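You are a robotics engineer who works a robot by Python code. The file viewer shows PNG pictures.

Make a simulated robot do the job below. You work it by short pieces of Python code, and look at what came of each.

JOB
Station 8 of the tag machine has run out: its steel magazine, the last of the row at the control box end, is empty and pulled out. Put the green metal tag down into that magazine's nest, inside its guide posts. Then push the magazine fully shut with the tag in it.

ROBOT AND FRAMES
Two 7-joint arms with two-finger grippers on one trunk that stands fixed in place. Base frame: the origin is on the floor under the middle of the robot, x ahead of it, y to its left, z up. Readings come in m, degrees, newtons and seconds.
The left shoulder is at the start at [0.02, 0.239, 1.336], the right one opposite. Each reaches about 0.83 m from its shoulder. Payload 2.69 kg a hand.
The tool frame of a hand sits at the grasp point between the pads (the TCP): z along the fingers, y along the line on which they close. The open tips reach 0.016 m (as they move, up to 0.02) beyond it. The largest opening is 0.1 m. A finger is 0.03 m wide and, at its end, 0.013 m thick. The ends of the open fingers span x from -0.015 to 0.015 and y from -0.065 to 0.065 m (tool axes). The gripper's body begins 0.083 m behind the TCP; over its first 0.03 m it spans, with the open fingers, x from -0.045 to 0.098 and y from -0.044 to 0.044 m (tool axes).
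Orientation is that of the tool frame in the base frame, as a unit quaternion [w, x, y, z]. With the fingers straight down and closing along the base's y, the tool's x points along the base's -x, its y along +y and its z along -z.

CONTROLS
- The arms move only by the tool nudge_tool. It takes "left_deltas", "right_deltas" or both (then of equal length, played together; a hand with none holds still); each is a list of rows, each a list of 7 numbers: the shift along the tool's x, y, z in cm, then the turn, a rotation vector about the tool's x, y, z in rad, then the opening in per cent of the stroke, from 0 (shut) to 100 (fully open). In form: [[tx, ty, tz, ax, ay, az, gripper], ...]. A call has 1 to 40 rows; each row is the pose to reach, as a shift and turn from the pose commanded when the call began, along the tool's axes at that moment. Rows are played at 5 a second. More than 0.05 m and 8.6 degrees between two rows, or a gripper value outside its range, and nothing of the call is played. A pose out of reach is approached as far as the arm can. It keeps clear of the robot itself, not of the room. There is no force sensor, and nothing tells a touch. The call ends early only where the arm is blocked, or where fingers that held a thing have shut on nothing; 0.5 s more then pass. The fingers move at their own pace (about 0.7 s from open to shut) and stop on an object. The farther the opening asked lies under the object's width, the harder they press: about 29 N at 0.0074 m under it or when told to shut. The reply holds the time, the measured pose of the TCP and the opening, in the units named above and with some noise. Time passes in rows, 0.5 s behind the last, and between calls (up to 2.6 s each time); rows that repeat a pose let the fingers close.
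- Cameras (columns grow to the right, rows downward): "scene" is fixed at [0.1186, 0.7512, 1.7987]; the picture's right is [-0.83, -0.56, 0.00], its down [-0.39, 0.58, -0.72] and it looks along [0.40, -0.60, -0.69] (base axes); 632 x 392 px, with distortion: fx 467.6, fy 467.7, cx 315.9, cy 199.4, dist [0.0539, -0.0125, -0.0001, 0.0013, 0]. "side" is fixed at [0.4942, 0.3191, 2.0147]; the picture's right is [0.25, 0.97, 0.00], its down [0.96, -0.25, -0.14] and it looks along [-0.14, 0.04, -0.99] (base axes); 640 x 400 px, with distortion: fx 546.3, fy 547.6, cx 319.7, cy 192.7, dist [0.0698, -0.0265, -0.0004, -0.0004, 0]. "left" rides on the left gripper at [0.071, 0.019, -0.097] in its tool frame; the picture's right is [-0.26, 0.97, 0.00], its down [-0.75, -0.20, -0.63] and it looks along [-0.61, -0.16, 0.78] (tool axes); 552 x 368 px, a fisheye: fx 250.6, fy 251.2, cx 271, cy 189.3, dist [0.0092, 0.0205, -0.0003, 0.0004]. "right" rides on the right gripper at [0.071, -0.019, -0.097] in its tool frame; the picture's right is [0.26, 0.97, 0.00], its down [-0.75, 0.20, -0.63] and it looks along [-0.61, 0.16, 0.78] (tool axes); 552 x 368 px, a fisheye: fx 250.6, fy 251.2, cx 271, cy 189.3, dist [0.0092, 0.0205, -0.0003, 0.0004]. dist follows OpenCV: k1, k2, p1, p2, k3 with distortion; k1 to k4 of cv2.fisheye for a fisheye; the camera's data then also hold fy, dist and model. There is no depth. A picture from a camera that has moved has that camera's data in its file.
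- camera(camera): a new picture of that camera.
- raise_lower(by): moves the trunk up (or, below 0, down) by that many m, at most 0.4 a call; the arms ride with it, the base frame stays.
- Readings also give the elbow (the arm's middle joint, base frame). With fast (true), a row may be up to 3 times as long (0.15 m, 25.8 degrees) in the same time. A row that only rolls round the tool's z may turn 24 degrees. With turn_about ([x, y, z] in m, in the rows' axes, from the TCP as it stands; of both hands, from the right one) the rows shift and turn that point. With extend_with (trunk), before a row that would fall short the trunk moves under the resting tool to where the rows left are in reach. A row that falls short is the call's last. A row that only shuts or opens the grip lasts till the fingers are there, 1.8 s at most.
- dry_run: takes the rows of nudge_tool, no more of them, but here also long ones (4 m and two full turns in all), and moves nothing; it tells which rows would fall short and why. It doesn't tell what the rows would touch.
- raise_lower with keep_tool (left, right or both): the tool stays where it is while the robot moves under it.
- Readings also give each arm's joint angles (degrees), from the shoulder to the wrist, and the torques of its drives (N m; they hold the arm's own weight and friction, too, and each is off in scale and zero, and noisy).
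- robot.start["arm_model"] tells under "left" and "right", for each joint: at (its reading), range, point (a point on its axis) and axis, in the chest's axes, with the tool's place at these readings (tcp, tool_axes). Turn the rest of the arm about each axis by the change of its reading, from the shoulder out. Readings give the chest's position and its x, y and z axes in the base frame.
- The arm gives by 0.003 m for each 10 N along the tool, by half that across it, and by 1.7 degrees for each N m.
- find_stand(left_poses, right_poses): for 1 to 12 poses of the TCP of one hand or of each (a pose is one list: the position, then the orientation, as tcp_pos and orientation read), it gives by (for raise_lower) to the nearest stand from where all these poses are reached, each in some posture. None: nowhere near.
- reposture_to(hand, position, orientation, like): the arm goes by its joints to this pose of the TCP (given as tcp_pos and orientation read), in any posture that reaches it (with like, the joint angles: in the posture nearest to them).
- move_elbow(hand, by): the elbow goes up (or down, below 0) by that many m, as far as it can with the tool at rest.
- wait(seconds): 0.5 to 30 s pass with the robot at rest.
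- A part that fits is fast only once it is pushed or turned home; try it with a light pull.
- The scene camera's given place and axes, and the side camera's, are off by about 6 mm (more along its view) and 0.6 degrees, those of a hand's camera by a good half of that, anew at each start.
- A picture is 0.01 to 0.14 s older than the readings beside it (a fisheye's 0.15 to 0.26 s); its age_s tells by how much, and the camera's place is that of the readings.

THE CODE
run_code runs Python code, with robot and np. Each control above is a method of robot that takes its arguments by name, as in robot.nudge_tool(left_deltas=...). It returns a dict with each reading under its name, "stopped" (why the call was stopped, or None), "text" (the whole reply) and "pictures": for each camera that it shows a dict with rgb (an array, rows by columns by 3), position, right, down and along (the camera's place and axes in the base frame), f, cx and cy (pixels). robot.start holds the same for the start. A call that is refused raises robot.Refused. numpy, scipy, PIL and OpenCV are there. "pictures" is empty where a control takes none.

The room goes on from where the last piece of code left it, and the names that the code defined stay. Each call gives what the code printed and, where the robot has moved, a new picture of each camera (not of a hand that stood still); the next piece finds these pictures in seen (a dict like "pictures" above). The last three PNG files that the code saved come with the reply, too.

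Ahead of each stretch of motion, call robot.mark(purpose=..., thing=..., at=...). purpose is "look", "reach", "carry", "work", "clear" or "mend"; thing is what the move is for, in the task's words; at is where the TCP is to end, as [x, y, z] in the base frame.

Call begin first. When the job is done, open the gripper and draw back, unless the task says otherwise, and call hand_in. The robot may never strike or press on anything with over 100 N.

Request:
begin()

```text
The code runs in /workdir/runs/start0.
time_s: 0.0
left_tcp_pos: [0.3309, 0.4943, 1.473]
left_orientation: [0.0, 0.0, 1.0, -0.002]
left_width: 0.1001
left_joint angles: [166.3, 0.7, -52.5, 79.4, 11.3, -91.1, -51.5]
left_joint torques: [5.77, -6.19, -2.91, -6.09, 0.0, 0.0, -0.1]
left_elbow: [0.1135, 0.2684, 1.6452]
right_tcp_pos: [0.43, 0.0319, 1.4261]
right_orientation: [-0.001, -0.001, 1.0, -0.002]
right_width: 0.1
right_joint angles: [154.1, -10.1, 41.8, 64.0, -10.8, -89.4, 41.9]
right_joint torques: [13.28, 7.07, -0.36, -6.37, 0.06, 0.09, 0.15]
right_elbow: [0.1768, -0.1608, 1.609]
trunk travel left (down, up): [-0.563, 0.127]
chest position: [0.0246, -0.0003, 1.3362]
chest axes: [[0.9999, 0.0003, -0.0172], [-0.0003, 1.0, -0.0001], [0.0172, 0.0001, 0.9999]]
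at 0 s; pictures: scene, right, left, side
```

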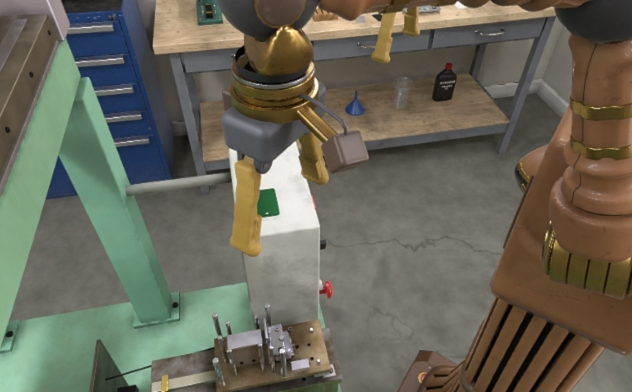

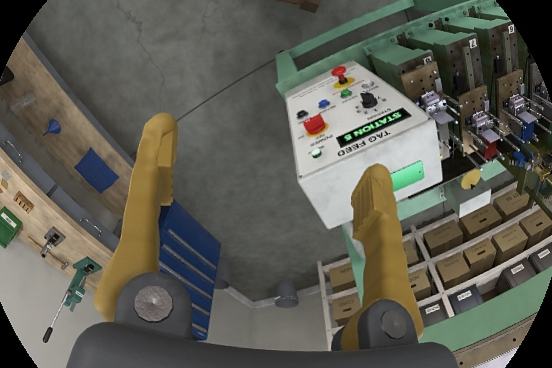

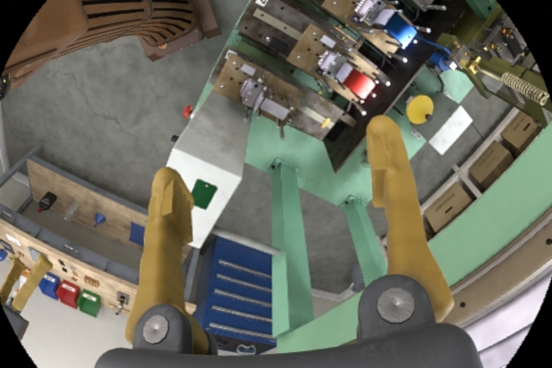

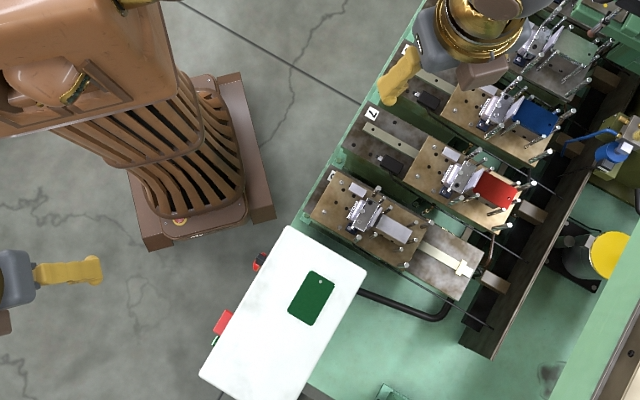

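```python
from PIL import Image
import cv2
P=robot.start['pictures']
for k,v in P.items():
    print(k,{a:b for a,b in v.items() if a!='rgb'})
print(robot.start.keys())
print(robot.start['arm_model'])
def crop(p,box,s,name):
    im=Image.fromarray(np.asarray(p['rgb'],dtype=np.uint8)).crop(box)
    im=im.resize((int(im.width*s),int(im.height*s)),Image.BICUBIC); im.save(name)
crop(P['side'],(280,140,520,340),5,'a.png')
crop(P['scene'],(140,280,350,392),6,'b.png')
crop(P['left'],(170,0,430,220),5,'c.png')
```

```text
scene {'position': array([0.1186, 0.7512, 1.7987]), 'right': array([-0.8293, -0.5588,  0.    ]), 'down': array([-0.3879,  0.5757, -0.7198]), 'along': array([ 0.4022, -0.5969, -0.6942]), 'f': 467.6, 'cx': 315.9, 'cy': 199.4, 'fy': 467.7, 'dist': array([ 0.0539, -0.0125, -0.0001,  0.0013,  0.    ]), 'model': 'radial', 'age_s': 0.038}
right {'position': array([0.3592, 0.0147, 1.5239]), 'right': array([-0.2595,  0.9657, -0.0036]), 'down': array([0.7503, 0.204 , 0.6288]), 'along': array([ 0.608 ,  0.1604, -0.7775]), 'f': 250.6, 'cx': 271.0, 'cy': 189.3, 'fy': 251.2, 'dist': array([ 0.0092,  0.0205, -0.0003,  0.0004]), 'model': 'fisheye', 'age_s': 0.186}
left {'position': array([0.2594, 0.5151, 1.5681]), 'right': array([ 0.2563,  0.9666, -0.0028]), 'down': array([ 0.7513, -0.1974,  0.6297]), 'along': array([ 0.6082, -0.1635, -0.7768]), 'f': 250.6, 'cx': 271.0, 'cy': 189.3, 'fy': 251.2, 'dist': array([ 0.0092,  0.0205, -0.0003,  0.0004]), 'model': 'fisheye', 'age_s': 0.189}
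side {'position': array([0.4942, 0.3191, 2.0147]), 'right': array([0.2539, 0.9672, 0.    ]), 'down': array([ 0.9572, -0.2512, -0.1437]), 'along': array([-0.139 ,  0.0365, -0.9896]), 'f': 546.3, 'cx': 319.7, 'cy': 192.7, 'fy': 547.6, 'dist': array([ 0.0698, -0.0265, -0.0004, -0.0004,  0.    ]), 'model': 'radial', 'age_s': 0.042}
dict_keys(['stopped', 'text', 'time_s', 'left_tcp_pos', 'left_orientation', 'left_width', 'left_joint angles', 'left_joint torques', 'left_elbow', 'right_tcp_pos', 'right_orientation', 'right_width', 'right_joint angles', 'right_joint torques', 'right_elbow', 'trunk travel left (down, up)', 'chest position', 'chest axes', 'pictures', 'arm_model'])
{'left': {'at': [166.35, 0.72, -52.55, 79.41, 11.27, -91.1, -51.51], 'range': [[-66.0, 170.0], [-23.0, 147.0], [-147.0, 147.0], [2.0, 144.0], [-164.0, 164.0], [-115.0, 115.0], [-172.0, 172.0]], 'point': [[-0.003, 0.1697, 0.0004], [-0.003, 0.2387, 0.0004], [0.0182, 0.2399, 0.0948], [0.0852, 0.2662, 0.3107], [0.1475, 0.3368, 0.3435], [0.2732, 0.4952, 0.3514], [0.2752, 0.495, 0.2964]], 'axis': [[0.0, -1.0, -0.0001], [-0.9757, 0.0, 0.2193], [-0.2193, -0.0125, -0.9756], [-0.7762, 0.6081, 0.1667], [-0.6214, -0.7826, -0.0386], [0.7821, -0.6224, 0.0291], [-0.0349, 0.0029, 0.9994]], 'slides': [False, False, False, False, False, False, False], 'tcp': [0.2804, 0.4946, 0.1465], 'tool_axes': [[-0.9994, 0.0002, -0.0349], [0.0003, 1.0, -0.0029], [0.0349, -0.0029, -0.9994]]}, 'right': {'at': [154.09, -10.15, 41.84, 63.95, -10.77, -89.41, 41.87], 'range': [[-66.0, 170.0], [-23.0, 147.0], [-147.0, 147.0], [2.0, 144.0], [-164.0, 164.0], [-115.0, 115.0], [-172.0, 172.0]], 'point': [[-0.003, -0.1699, 0.0004], [-0.003, -0.2389, 0.0004], [0.0371, -0.2219, 0.0867], [0.1493, -0.1627, 0.2758], [0.2231, -0.103, 0.3063], [0.3737, 0.0321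, 0.3092], [0.3757, 0.0319, 0.2542]], 'axis': [[0.0, -1.0, -0.0001], [0.9068, 0.0, -0.4215], [0.4149, 0.1761, 0.8927], [-0.6603, 0.7333, 0.1622], [0.7446, 0.6673, 0.0142], [0.6669, -0.7447, 0.025], [0.0349, -0.0023, -0.9994]], 'slides': [False, False, False, False, False, False, False], 'tcp': [0.3809, 0.0316, 0.1043], 'tool_axes': [[-0.9994, 0.0001, -0.0349], [0.0002, 1.0, -0.0023], [0.0349, -0.0023, -0.9994]]}}
at 0 s; pictures: a.png, b.png, c.png
```

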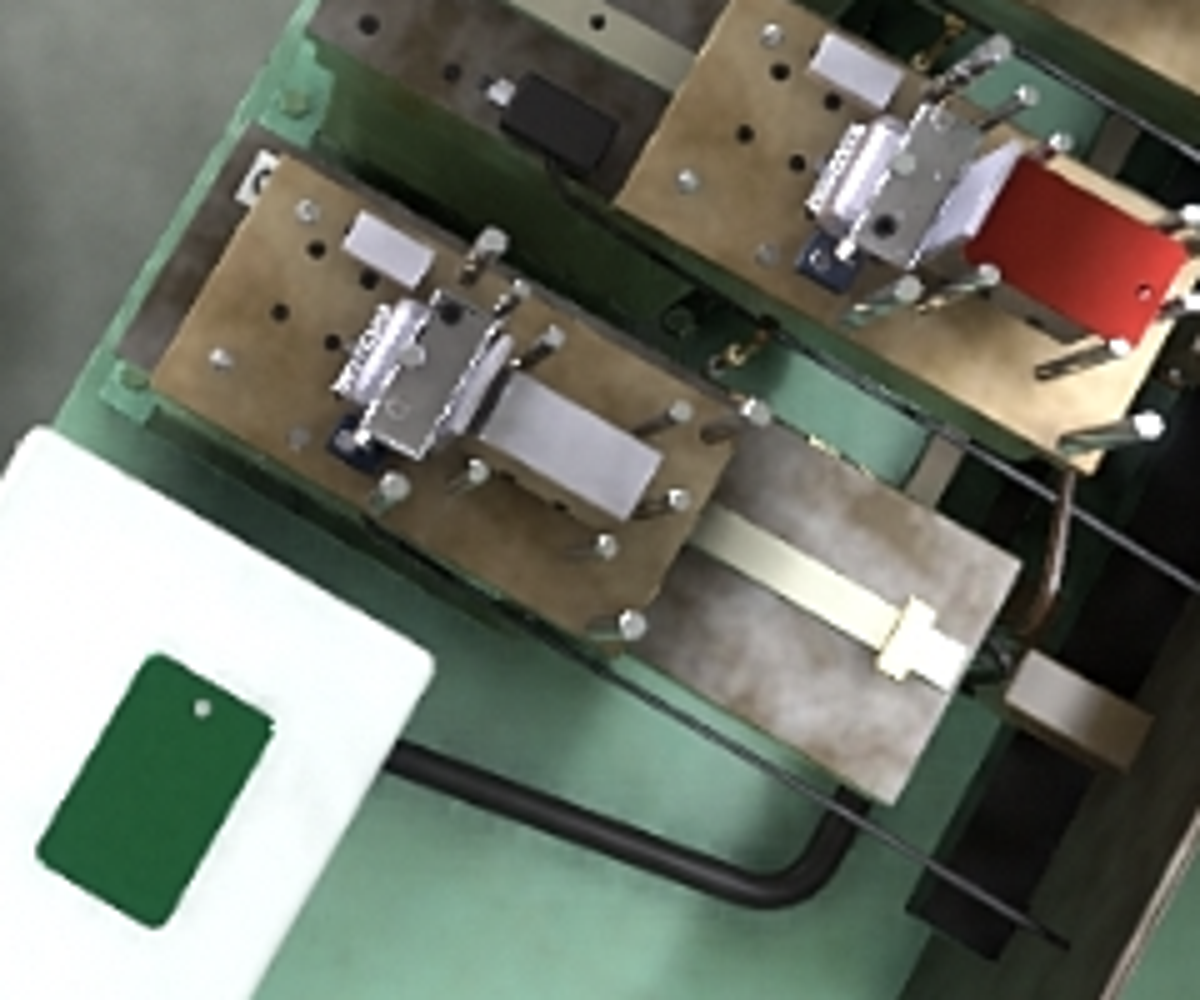

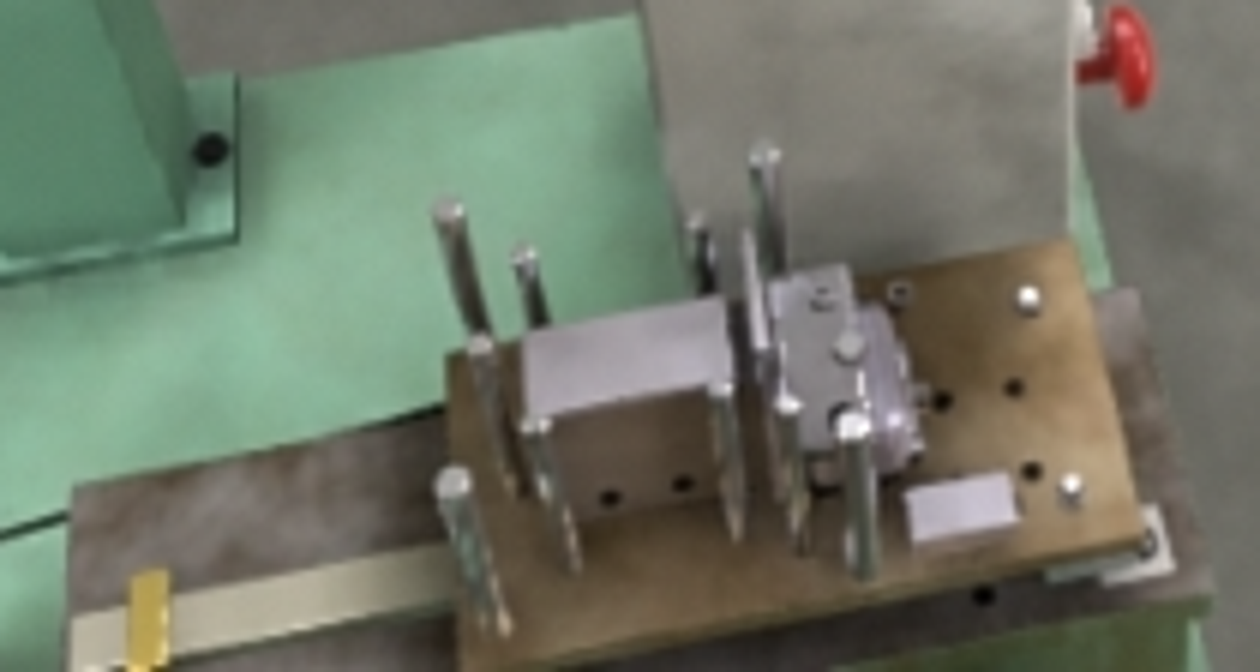

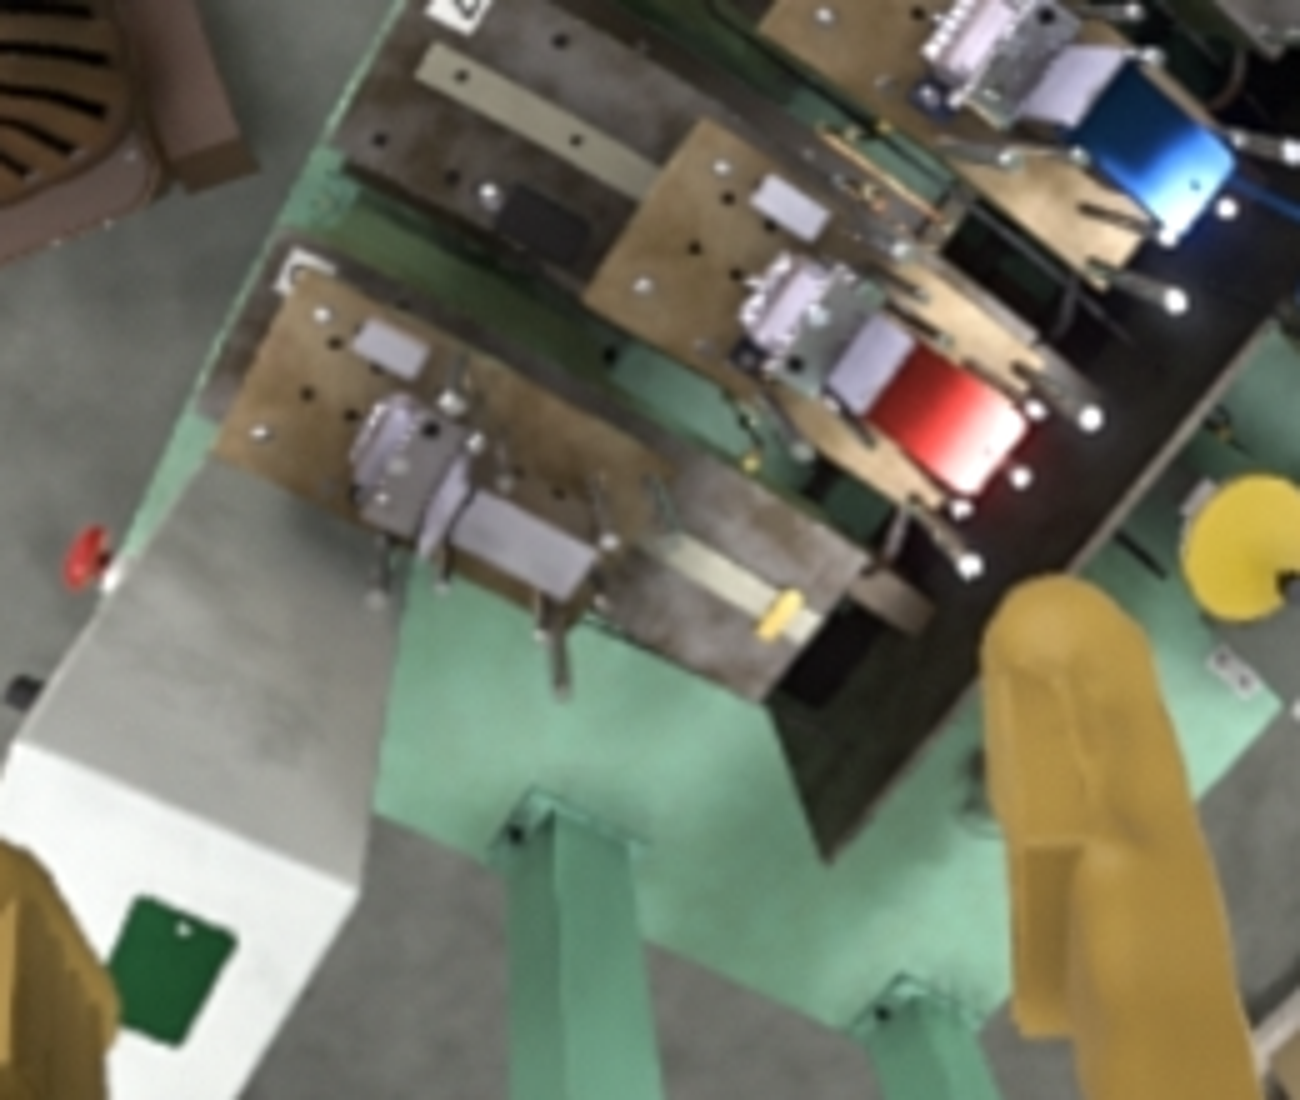

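```python
from scipy.spatial.transform import Rotation as Rot
from scipy.optimize import least_squares
def grab(cam,n=6):
    ps=[robot.camera(camera=cam)['pictures'][cam] for _ in range(n)]
    p=dict(ps[-1]); p['rgb']=np.clip(np.mean([q['rgb'].astype(float) for q in ps],0)+.5,0,255).astype(np.uint8)
    for k in('position','right','down','along'): p[k]=np.mean([q[k] for q in ps],0)
    return p
def camR(p):
    R=np.array([p['right'],p['down'],p['along']]).T
    u,s,v=np.linalg.svd(R); return u@v
def Kof(p): return np.array([[p['f'],0,p['cx']],[0,p['fy'],p['cy']],[0,0,1.]])
def ray(p,uv):
    uv=np.array(uv,float).reshape(-1,1,2)
    if p['model']=='fisheye': n=cv2.fisheye.undistortPoints(uv,Kof(p),np.array(p['dist'],float))
    else: n=cv2.undistortPoints(uv,Kof(p),np.array(p['dist'],float))
    n=n.reshape(-1,2); d=np.c_[n,np.ones(len(n))]@camR(p).T
    d/=np.linalg.norm(d,axis=1)[:,None]
    return d.squeeze()
def proj(p,X):
    X=np.array(X,float).reshape(-1,3); c=(X-p['position'])@camR(p)
    if p['model']=='fisheye':
        r=np.hypot(c[:,0],c[:,1]); th=np.arctan2(r,c[:,2]); k=p['dist']
        td=th*(1+k[0]*th**2+k[1]*th**4+k[2]*th**6+k[3]*th**8)
        uv=np.c_[p['f']*td*c[:,0]/r+p['cx'],p['fy']*td*c[:,1]/r+p['cy']]
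    else:
        uv=cv2.projectPoints(c.reshape(-1,1,3),np.zeros(3),np.zeros(3),Kof(p),np.array(p['dist'],float))[0].reshape(-1,2)
    return uv.squeeze()
def tri(obs):
    A=np.zeros((3,3));b=np.zeros(3)
    for p,uv in obs:
        d=ray(p,uv);M=np.eye(3)-np.outer(d,d);A+=M;b+=M@p['position']
    X=np.linalg.solve(A,b)
    return X,[np.round(proj(p,X)-np.array(uv),1) for p,uv in obs]
def onz(p,uv,z):
    d=ray(p,uv); return p['position']+d*((z-p['position'][2])/d[...,2:3] if d.ndim>1 else (z-p['position'][2])/d[2])
from PIL import ImageDraw
def cropg(p,box,s,name,pts=None,step=10,gamma=1):
    a=np.asarray(p['rgb'],dtype=np.uint8)
    if gamma!=1: a=(255*(a/255.)**gamma).astype(np.uint8)
    im=Image.fromarray(a).crop(box)
    im=im.resize((int(im.width*s),int(im.height*s)),Image.LANCZOS)
    d=ImageDraw.Draw(im)
    f=lambda u,v:((u-box[0]+.5)*s,(v-box[1]+.5)*s)
    for u in range((box[0]//step+1)*step,box[2],step):
        x,_=f(u,0); d.line([(x,0),(x,8)],fill=(255,255,0)); d.text((x-8,9),str(u),fill=(255,255,0))
    for v in range((box[1]//step+1)*step,box[3],step):
        _,y=f(0,v); d.line([(0,y),(8,y)],fill=(255,255,0)); d.text((10,y-5),str(v),fill=(255,255,0))
    if pts is not None:
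        for u,v in np.array(pts).reshape(-1,2):
            x,y=f(u,v); d.ellipse([x-2.5,y-2.5,x+2.5,y+2.5],outline=(255,0,255),fill=(255,0,255))
    im.save(name)
S0={c:grab(c) for c in('scene','side','left','right')}
for k in S0: print(k,S0[k]['position'])
cropg(S0['scene'],(215,130,345,260),8,'a.png')
cropg(S0['right'],(350,20,552,220),6,'b.png')
cropg(S0['side'],(280,150,490,340),6,'c.png')
```

```text
scene [0.1186 0.7512 1.7987]
side [0.4942 0.3191 2.0147]
left [0.2594 0.5151 1.5681]
right [0.3592 0.0147 1.5239]
at 0 s; pictures: a.png, b.png, c.png
```

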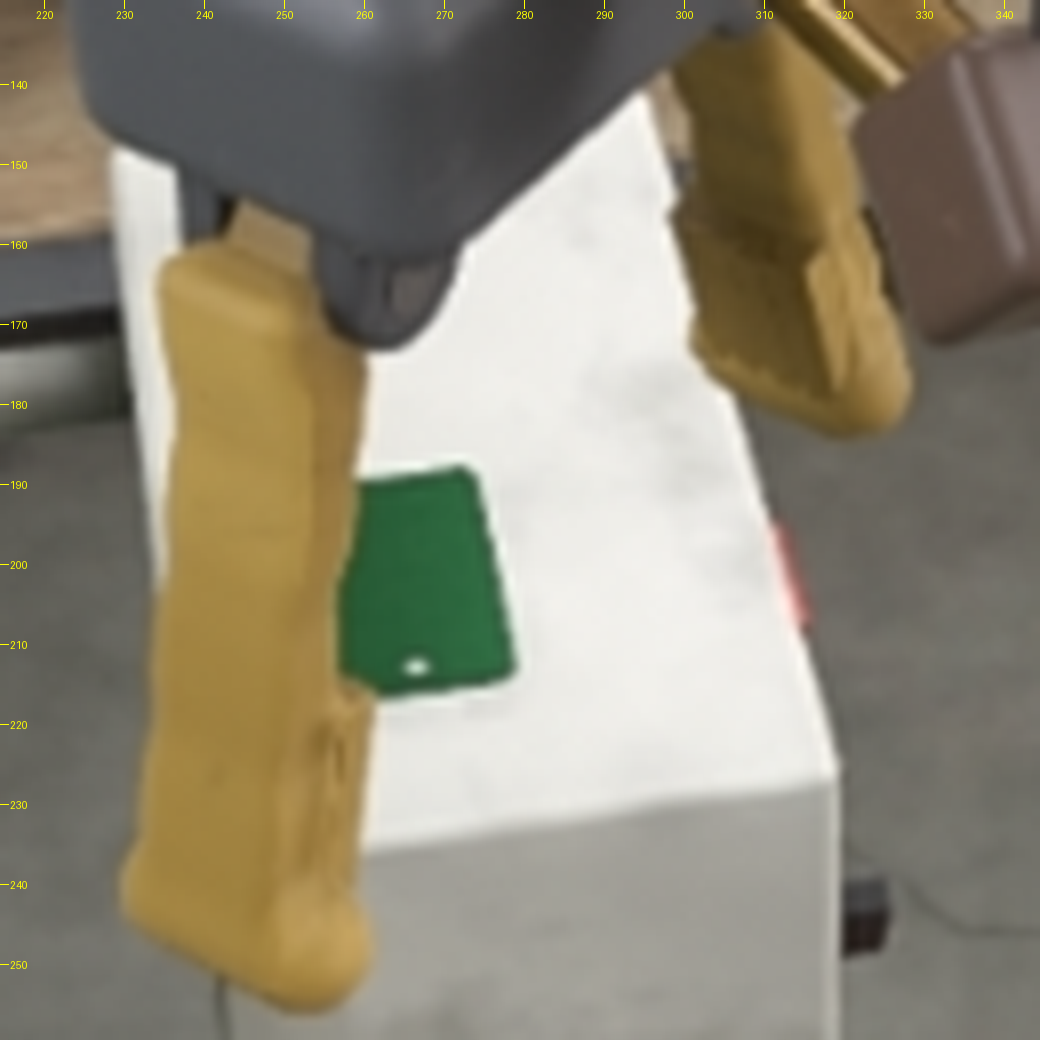

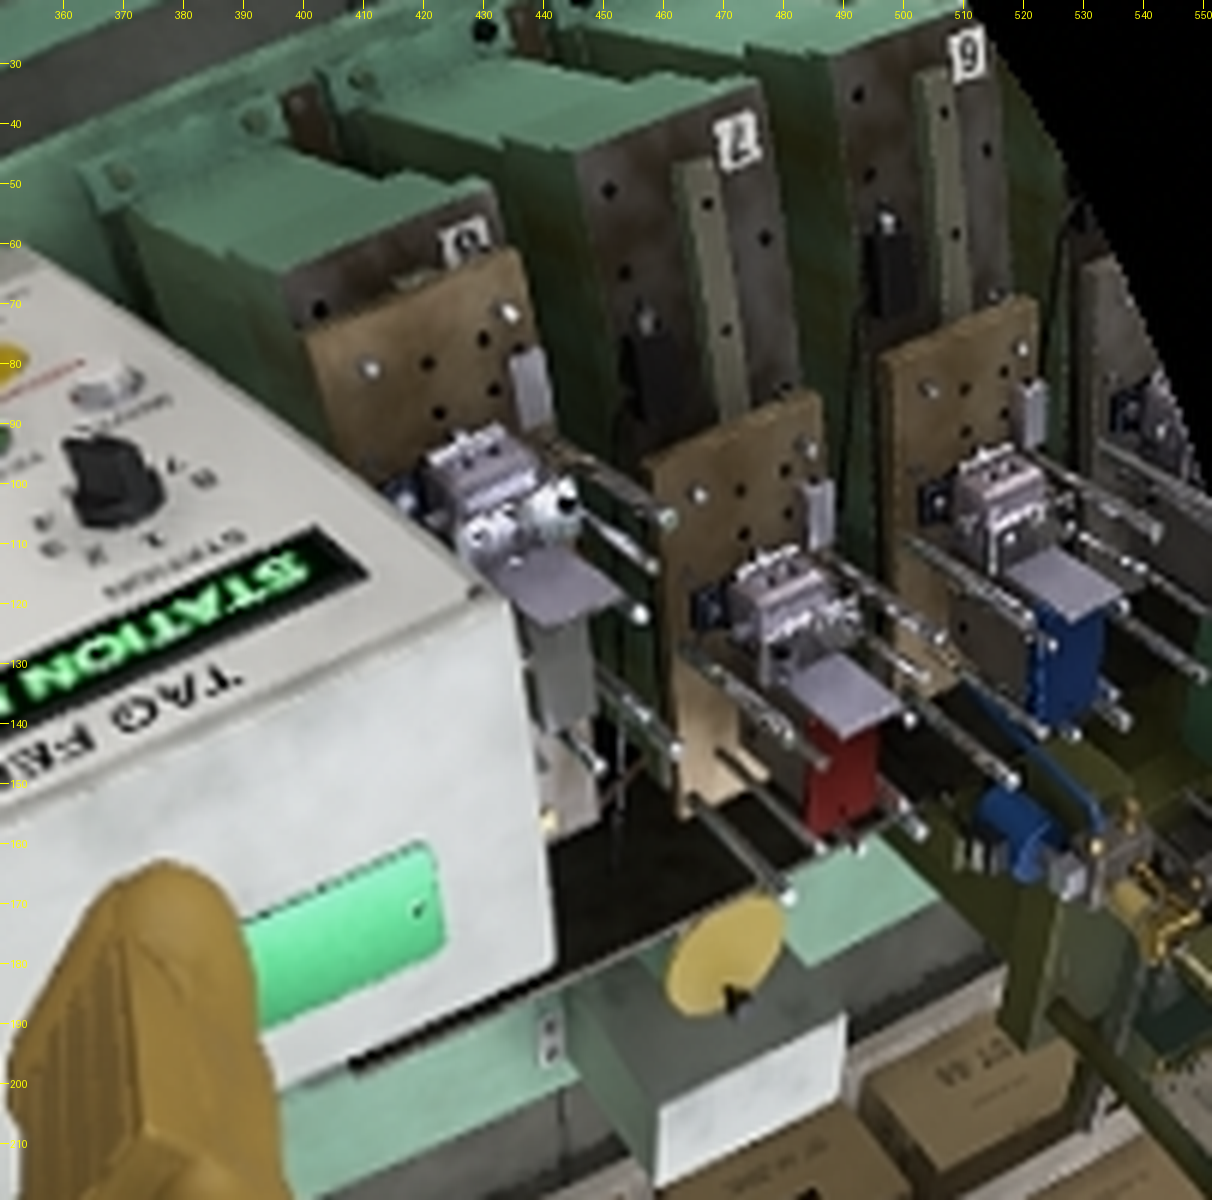

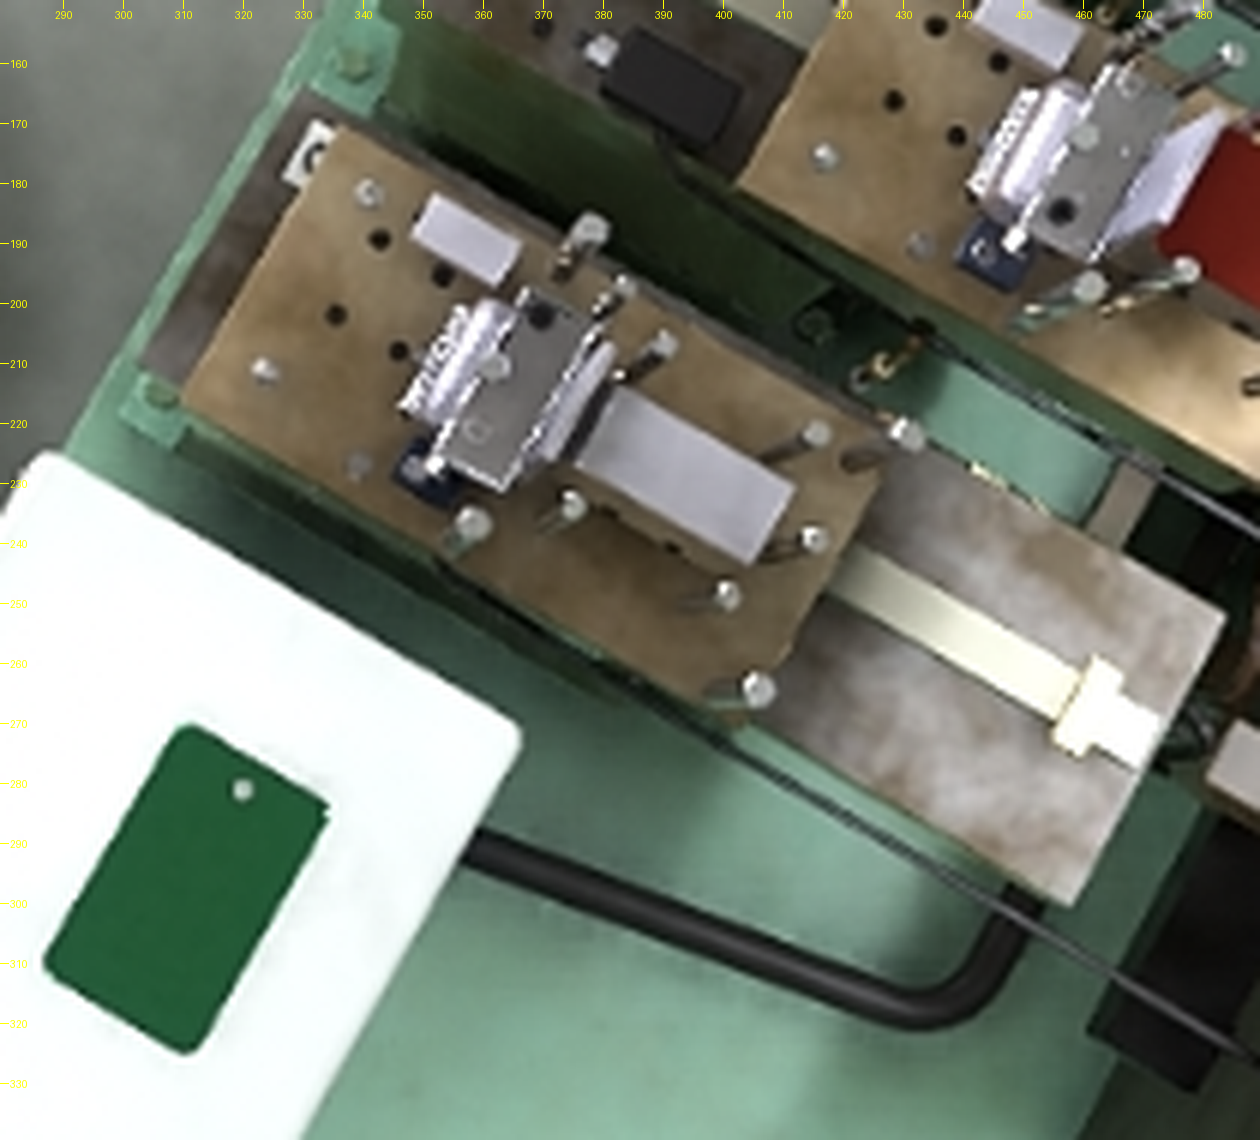

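```python
cropg(S0['scene'],(200,292,340,392),10,'a.png')
cropg(S0['left'],(205,40,335,150),10,'b.png',gamma=.8)
cropg(S0['side'],(300,160,440,280),10,'c.png')
```

```text
at 0 s; pictures: a.png, b.png, c.png
```

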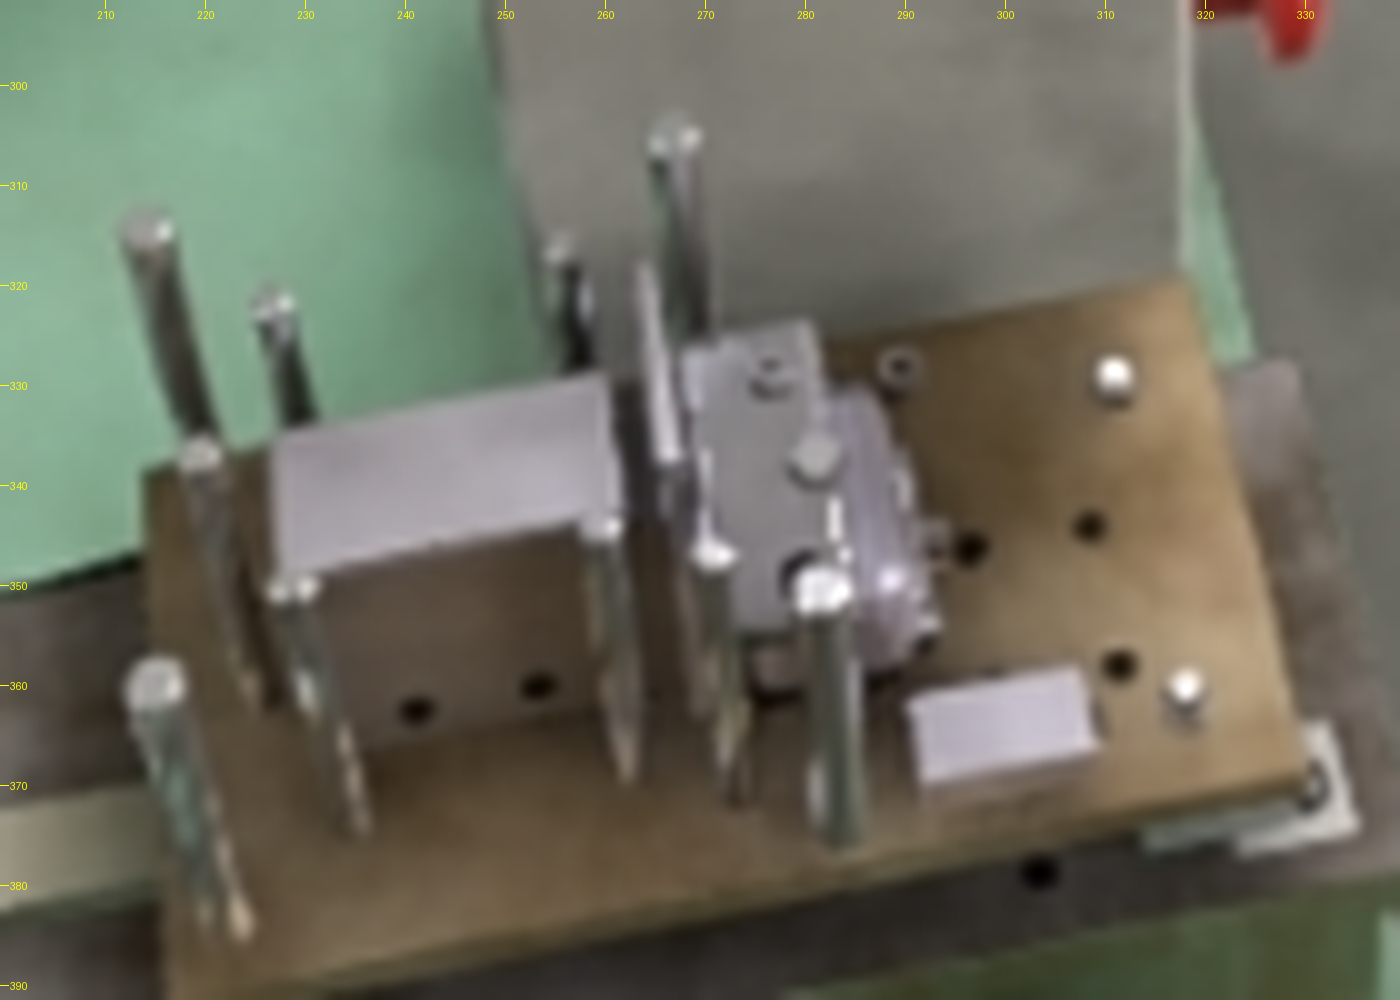

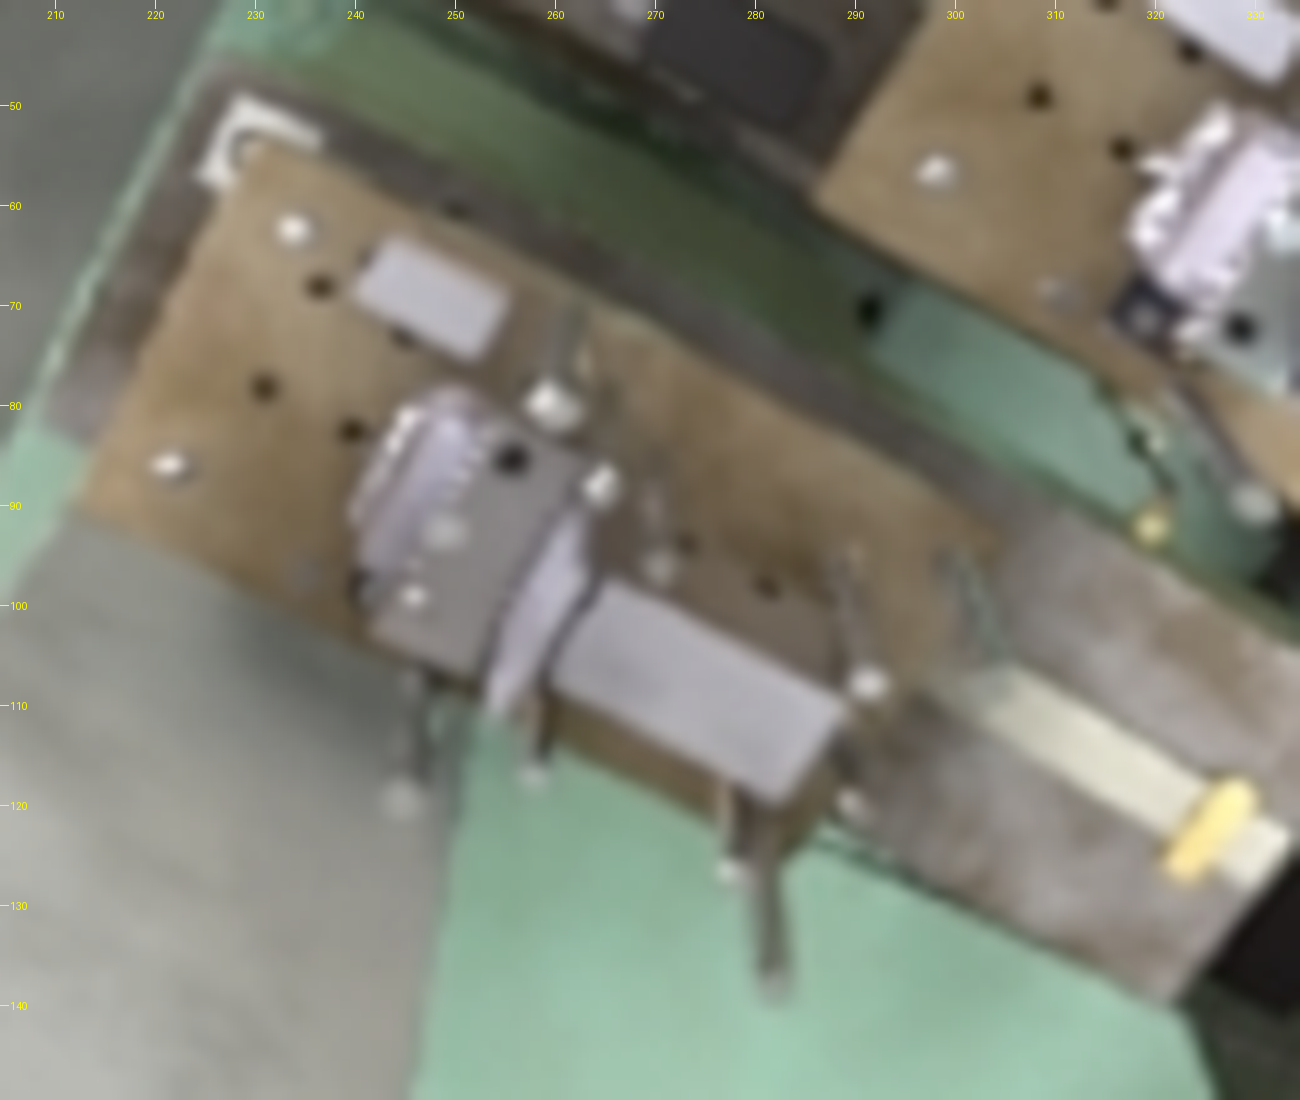

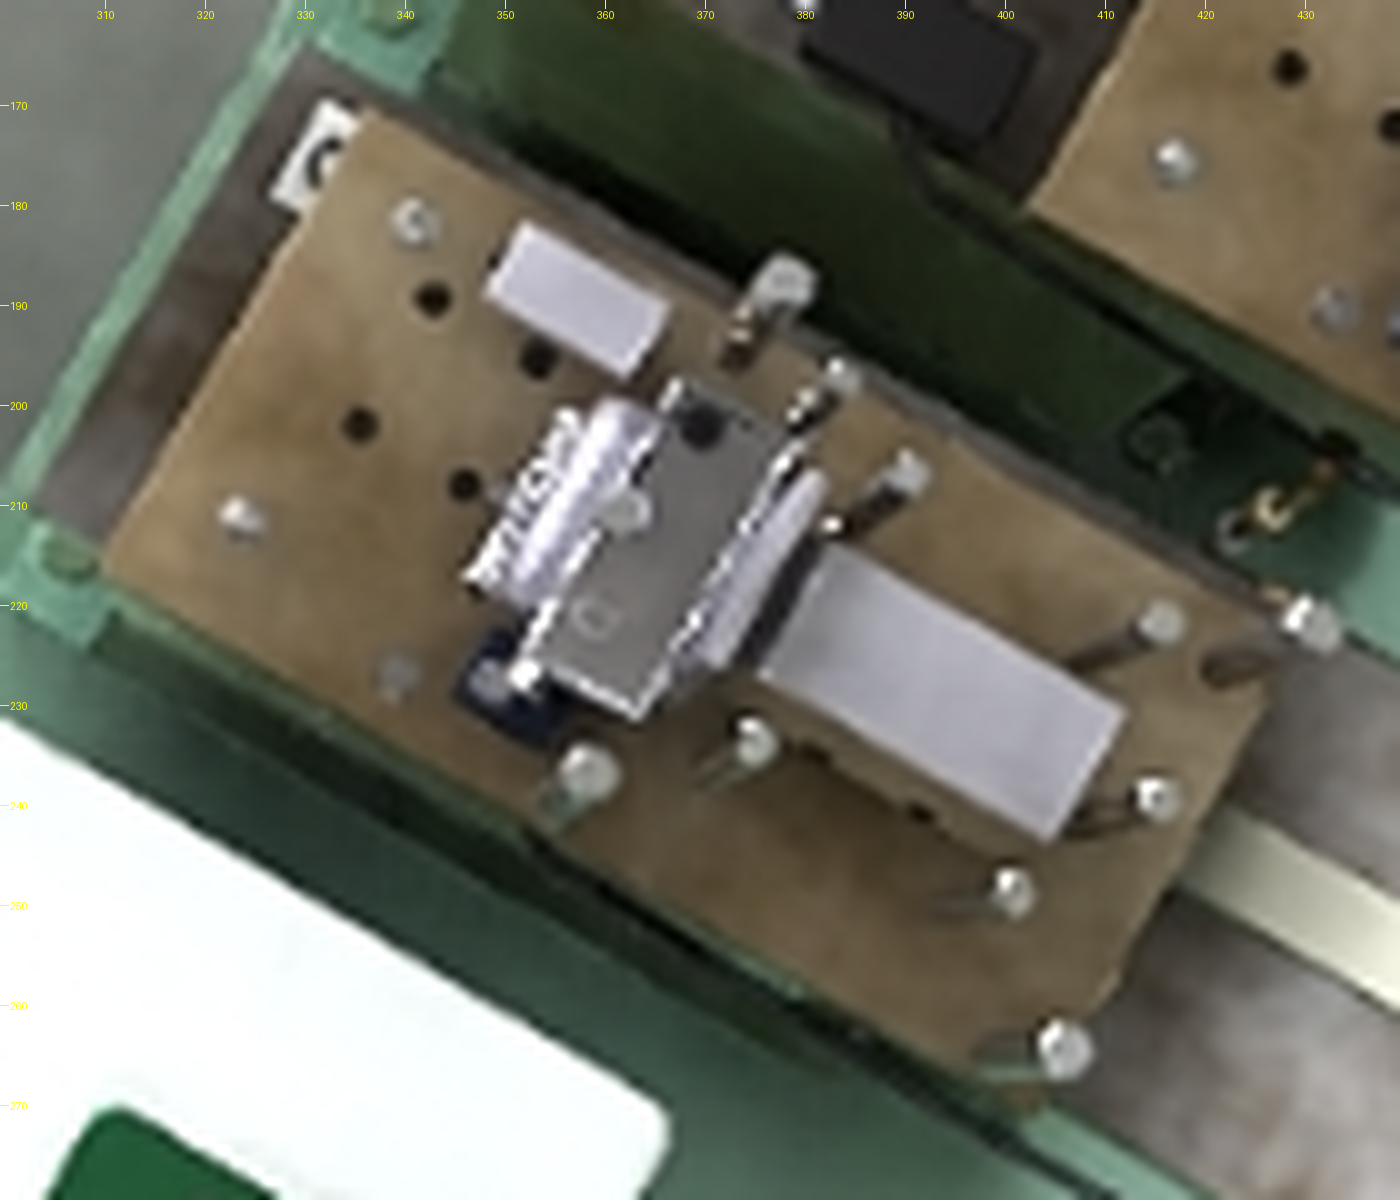

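```python
O={'side':dict(h1=(342.8,189.4),h2=(335.5,201.9),h3=(345.9,208.0),h4=(353.3,195.4),pA=(375.0,233.7),pB=(400.7,248.7),pE=(415.3,239.2),pC=(415.7,221.7),pD=(390.3,206.8),pF=(383.6,197.1),T1=(358.4,236.6),T2=(405.9,264.3),T3=(430.6,221.9),T4=(378.0,187.8),n1=(375.2,226.8),n2=(404.5,243.8),n3=(412.2,230.6),n4=(383.0,213.8),c1=(309.5,216.5),c4=(336.3,170.7),k=(361.8,210.5),th=(319.8,281.2),c2=(402.5,271.5),s7h2=(428.5,166.2),s7h3=(438.8,172.0),s7c1=(402.2,180.2)),
'scene':dict(h1=(311.5,358.0),h2=(308.4,344.1),h3=(296.3,346.2),pA=(255.7,316.5),pB=(226.9,321.8),pE=(219.5,337.0),pC=(228.7,350.0),pD=(259.6,343.7),pF=(270.7,346.7),T1=(266.9,305.1),T2=(214.3,314.6),T3=(215.1,359.7),T4=(281.8,350.5),n1=(259.8,328.6),n2=(226.3,335.1),c1=(318.2,319.2),c4=(330.3,369.3),c2=(213.8,338.5),k=(281.0,337.0),th=(266.5,212.75)),
'left':dict(h1=(236.5,68.2),h2=(230.9,78.3),h3=(239.7,82.6),pA=(258.0,117.0),pB=(277.5,126.5),pE=(289.6,119.8),pC=(291.3,107.9),pD=(270.4,96.2),pF=(264.5,87.9),T1=(244.8,119.5),T2=(281.8,138.0),T4=(259.7,79.8),n1=(259.3,107.7),n2=(282.3,119.8),n3=(289.5,110.3),n4=(265.5,97.2),k=(248.9,92.5),th=(206.3,185.3),s7h2=(308.4,49.1),s7h3=(316.7,54.4),s7c1=(285.8,59.8)),
'right':dict(h1=(430.2,76.0),h2=(420.8,79.8),h3=(422.7,88.2),h4=(432.0,84.3),T4=(460.8,105.7),pF=(458.2,113.8),pD=(456.2,121.7),th=(419.5,171.0),s7h2=(473,101.2),s7h3=(473.7,108.3),c1=(400.3,74.5),c4=(435.3,60.8),s7c1=(458.3,96))}
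def adj(p,x):
    q=dict(p); R=Rot.from_rotvec(x[3:6]).as_matrix()@camR(p)
    q['position']=p['position']+x[:3]; q['right'],q['down'],q['along']=R.T; return q
def bundle(C,O,sig):
    cams=list(O); names=sorted({n for c in O for n in O[c] if sum(n in O[d] for d in O)>1})
    X0=np.array([tri([(C[c],O[c][n]) for c in cams if n in O[c]])[0] for n in names])
    def res(x):
        r=[];X=x[6*len(cams):].reshape(-1,3)
        for i,c in enumerate(cams):
            q=adj(C[c],x[6*i:6*i+6]); ns=[n for n in names if n in O[c]]
            r+=list(((proj(q,X[[names.index(n) for n in ns]])-np.array([O[c][n] for n in ns]))/.35).ravel())
            r+=list(x[6*i:6*i+3]/sig[c][0])+list(x[6*i+3:6*i+6]/np.radians(sig[c][1]))
        return np.array(r)
    s=least_squares(res,np.r_[np.zeros(6*len(cams)),X0.ravel()],loss='soft_l1',f_scale=2,x_scale=.01)
    X=dict(zip(names,s.x[6*len(cams):].reshape(-1,3)))
    CC={c:adj(C[c],s.x[6*i:6*i+6]) for i,c in enumerate(cams)}
    for i,c in enumerate(cams): print(c,np.round(s.x[6*i:6*i+3]*1e3,1),np.round(np.degrees(s.x[6*i+3:6*i+6]),2))
    for n in names: print(n,np.round(X[n],4),[np.round(proj(CC[c],X[n])-O[c][n],1).tolist() for c in cams if n in O[c]])
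    return CC,X
C0,X=bundle(S0,O,dict(side=(.004,.4),scene=(.004,.4),left=(.002,.22),right=(.002,.22)))
```

```text
side [-2.2  4.7  0.3] [-0.08 -0.04  0.1 ]
scene [ 0.6  0.8 -3.6] [ 0.04  0.57 -0.4 ]
left [-0.5 -0.6  1.3] [ 0.03  0.05 -0.05]
right [ 0.9 -0.7 -0.5] [ 0.09 -0.12  0.04]
T1 [0.4506 0.4031 1.0644] [[0.1, 0.1], [-0.1, -0.1], [-0.2, -0.3]]
T2 [0.5168 0.4697 1.063 ] [[0.0, 0.0], [-0.1, -0.0], [-0.0, -0.1]]
T3 [0.4576 0.5316 1.0629] [[0.2, 0.1], [0.2, -0.0]]
T4 [0.376  0.4586 1.0634] [[-0.2, -0.2], [-0.2, 0.1], [0.1, 0.5], [0.0, -0.2]]
c1 [0.3858 0.3296 0.9749] [[-0.2, -0.1], [0.3, 0.3], [-0.1, 1.2]]
c2 [0.5307 0.4739 0.9725] [[0.2, 0.1], [0.2, -0.0]]
c4 [0.3126 0.4023 0.9731] [[-0.1, -0.1], [-0.2, -0.0], [-0.0, -0.1]]
h1 [0.352  0.405  0.9771] [[0.1, -0.0], [-0.2, -0.1], [-0.1, -0.0], [0.0, -0.2]]
h2 [0.3719 0.3851 0.9772] [[0.0, 0.1], [0.1, -0.1], [0.1, -0.0], [0.0, -0.0]]
h3 [0.3884 0.4014 0.977 ] [[0.1, 0.1], [0.1, 0.1], [-0.1, 0.0], [0.1, -0.0]]
h4 [0.3684 0.4213 0.9771] [[0.0, 0.1], [0.1, -0.1]]
k [0.4048 0.4241 1.0283] [[-0.1, -0.0], [0.0, -0.0], [0.1, 0.0]]
n1 [0.4405 0.4382 1.0433] [[0.1, 0.1], [0.1, -0.1], [0.0, -0.1]]
n2 [0.4824 0.4804 1.042 ] [[0.0, 0.1], [0.0, -0.1], [0.1, -0.2]]
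n3 [0.4635 0.5003 1.0428] [[0.3, 0.0], [-0.3, -0.1]]
n4 [0.4213 0.4578 1.0418] [[-0.1, -0.0], [0.1, 0.0]]
pA [0.453  0.4323 1.0638] [[0.1, 0.1], [-0.1, -0.1], [-0.1, -0.2]]
pB [0.4886 0.468  1.0621] [[-0.3, -0.1], [0.1, 0.1], [0.5, 0.4]]
pC [0.4507 0.5065 1.0632] [[0.1, 0.1], [-0.1, -0.1], [-0.1, -0.3]]
pD [0.4143 0.4702 1.0649] [[-0.1, -0.0], [-0.3, 0.0], [-0.2, -0.1], [0.1, -0.1]]
pE [0.4793 0.4971 1.0624] [[-0.2, -0.1], [0.2, 0.2], [0.3, 0.5]]
pF [0.395  0.4636 1.0642] [[-0.1, 0.1], [0.0, 0.1], [0.1, 0.4], [0.2, -0.3]]
s7c1 [0.3628 0.5203 0.9742] [[-0.1, -0.2], [-0.0, -0.4], [-0.3, 0.9]]
s7h2 [0.3501 0.5764 0.9762] [[0.0, 0.1], [0.0, 0.0], [0.1, -0.1]]
s7h3 [0.3661 0.5923 0.9767] [[0.1, 0.1], [-0.1, -0.0], [0.1, -0.1]]
th [0.5049 0.3201 1.2022] [[0.3, -0.2], [-0.1, -0.1], [-0.3, 0.0], [-0.3, -0.0]]
at 0 s; pictures: none, as the robot has not moved
```

```python
N=np.mean([X[n] for n in('pA','pB','pC','pD')],0)
uu=(X['pB']+X['pC']-X['pA']-X['pD']); print(np.degrees(np.arctan2(uu[1],uu[0])))
uu=X['c2']-X['c1']; print(np.degrees(np.arctan2(uu[1],uu[0])))
ang=np.radians(45); U=np.array([np.cos(ang),np.sin(ang),0]); V=np.array([-np.sin(ang),np.cos(ang),0]); Z=np.array([0,0,1.])
N0=np.array([N[0],N[1],0]); M=np.array([U,V,Z])
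def toM(x): return (np.array(x)-N0)@M.T
def frM(x): return np.array(x)@M+N0
print(N0)
for n in X: print(n,np.round(toM(X[n])*1e3,1))
def ortho(p,z,ur,vr,res=.00025):
    us=np.arange(ur[0],ur[1],res); vs=np.arange(vr[1],vr[0],-res)
    g=np.stack(np.meshgrid(us,vs),-1); pts=frM(np.c_[g.reshape(-1,2),np.full(g.shape[0]*g.shape[1],z)])
    uv=proj(p,pts).reshape(g.shape).astype(np.float32)
    return cv2.remap(p['rgb'],uv[...,0],uv[...,1],cv2.INTER_CUBIC),us,vs
def orthoimg(p,z,ur,vr,res=.00025,step=.01):
    a,us,vs=ortho(p,z,ur,vr,res); im=Image.fromarray(a); d=ImageDraw.Draw(im)
    for u in np.arange(np.ceil(ur[0]/step)*step,ur[1],step):
        x=(u-ur[0])/res; d.line([(x,0),(x,8)],fill=(255,0,255)); d.text((x-8,9),'%d'%round(u*1e3),fill=(255,0,255))
    for v in np.arange(np.ceil(vr[0]/step)*step,vr[1],step):
        y=(vr[1]-v)/res; d.line([(0,y),(8,y)],fill=(255,0,255)); d.text((10,y-5),'%d'%round(v*1e3),fill=(255,0,255))
    return im
def hcat(ims,name):
    W=sum(i.width for i in ims);H=max(i.height for i in ims);o=Image.new('RGB',(W,H));x=0
    for i in ims:o.paste(i,(x,0));x+=i.width
    o.save(name)
ims=[]
for c in('side','left','scene','right'):
    ur=(-.11,-.02);vr=(-.225,-.115)
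    ims.append(orthoimg(C0[c],1.2022,ur,vr))
    a,us,vs=ortho(C0[c],1.2022,ur,vr)
    m=(a[...,0]<140).astype(np.uint8)
    if c=='side':
        for thr in(110,140,170,190):
            m=(a[...,0]<thr).astype(np.uint8)
            cs=max(cv2.findContours(m,cv2.RETR_EXTERNAL,cv2.CHAIN_APPROX_NONE)[0],key=len)
            r=cv2.minAreaRect(cs); print(thr,ur[0]+r[0][0]*.00025,vr[1]-r[0][1]*.00025,np.array(r[1])*.25,r[2])
hcat(ims,'a.png')
hcat([orthoimg(C0[c],1.043,(-.1,.07),(-.06,.06)) for c in('side','left')],'b.png')
hcat([orthoimg(C0[c],1.05,(.02,.19),(.09,.21)) for c in('side','left')],'c.png')
```

```text
44.98677690187066
44.885742951887096
[0.45164103 0.46922627 0.        ]
T1 [ -47.5  -46.1 1064.4]
T2 [  46.4  -45.8 1063. ]
T3 [  48.3   39.9 1062.9]
T4 [ -61.    46.  1063.4]
c1 [-145.3  -52.2  974.9]
c2 [ 59.2 -52.6 972.5]
c4 [-145.6   51.   973.1]
h1 [-115.9   25.1  977.1]
h2 [-115.9   -3.1  977.2]
h3 [-92.7  -3.2 977. ]
h4 [-92.8  25.  977.1]
k [ -65.     1.2 1028.3]
n1 [ -29.8  -14.  1043.3]
n2 [  29.6  -13.9 1042. ]
n3 [  30.3   13.6 1042.8]
n4 [ -29.5   13.4 1041.8]
pA [ -25.2  -27.1 1063.8]
pB [  25.2  -27.  1062.1]
pC [  25.7   27.  1063.2]
pD [ -25.7   27.1 1064.9]
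pE [3.9300e+01 2.0000e-01 1.0624e+03]
pF [ -44.    36.  1064.2]
s7c1 [-26.7  98.9 974.2]
s7h2 [  4.  147.6 976.2]
s7h3 [ 26.5 147.5 976.7]
th [ -67.8 -143.1 1202.2]
110 -0.06775000762939454 -0.17049999237060548 [43.49999237 69.49998474] -0.0
140 -0.06786531066894531 -0.17039563751220704 [70.11959076 44.03413391] 89.63506317138672
170 -0.06775000762939454 -0.17037499237060547 [44.49999237 70.74998474] 0.0
190 -0.06775 -0.17025 [71. 45.] 90.0
at 0 s; pictures: a.png, b.png, c.png
```

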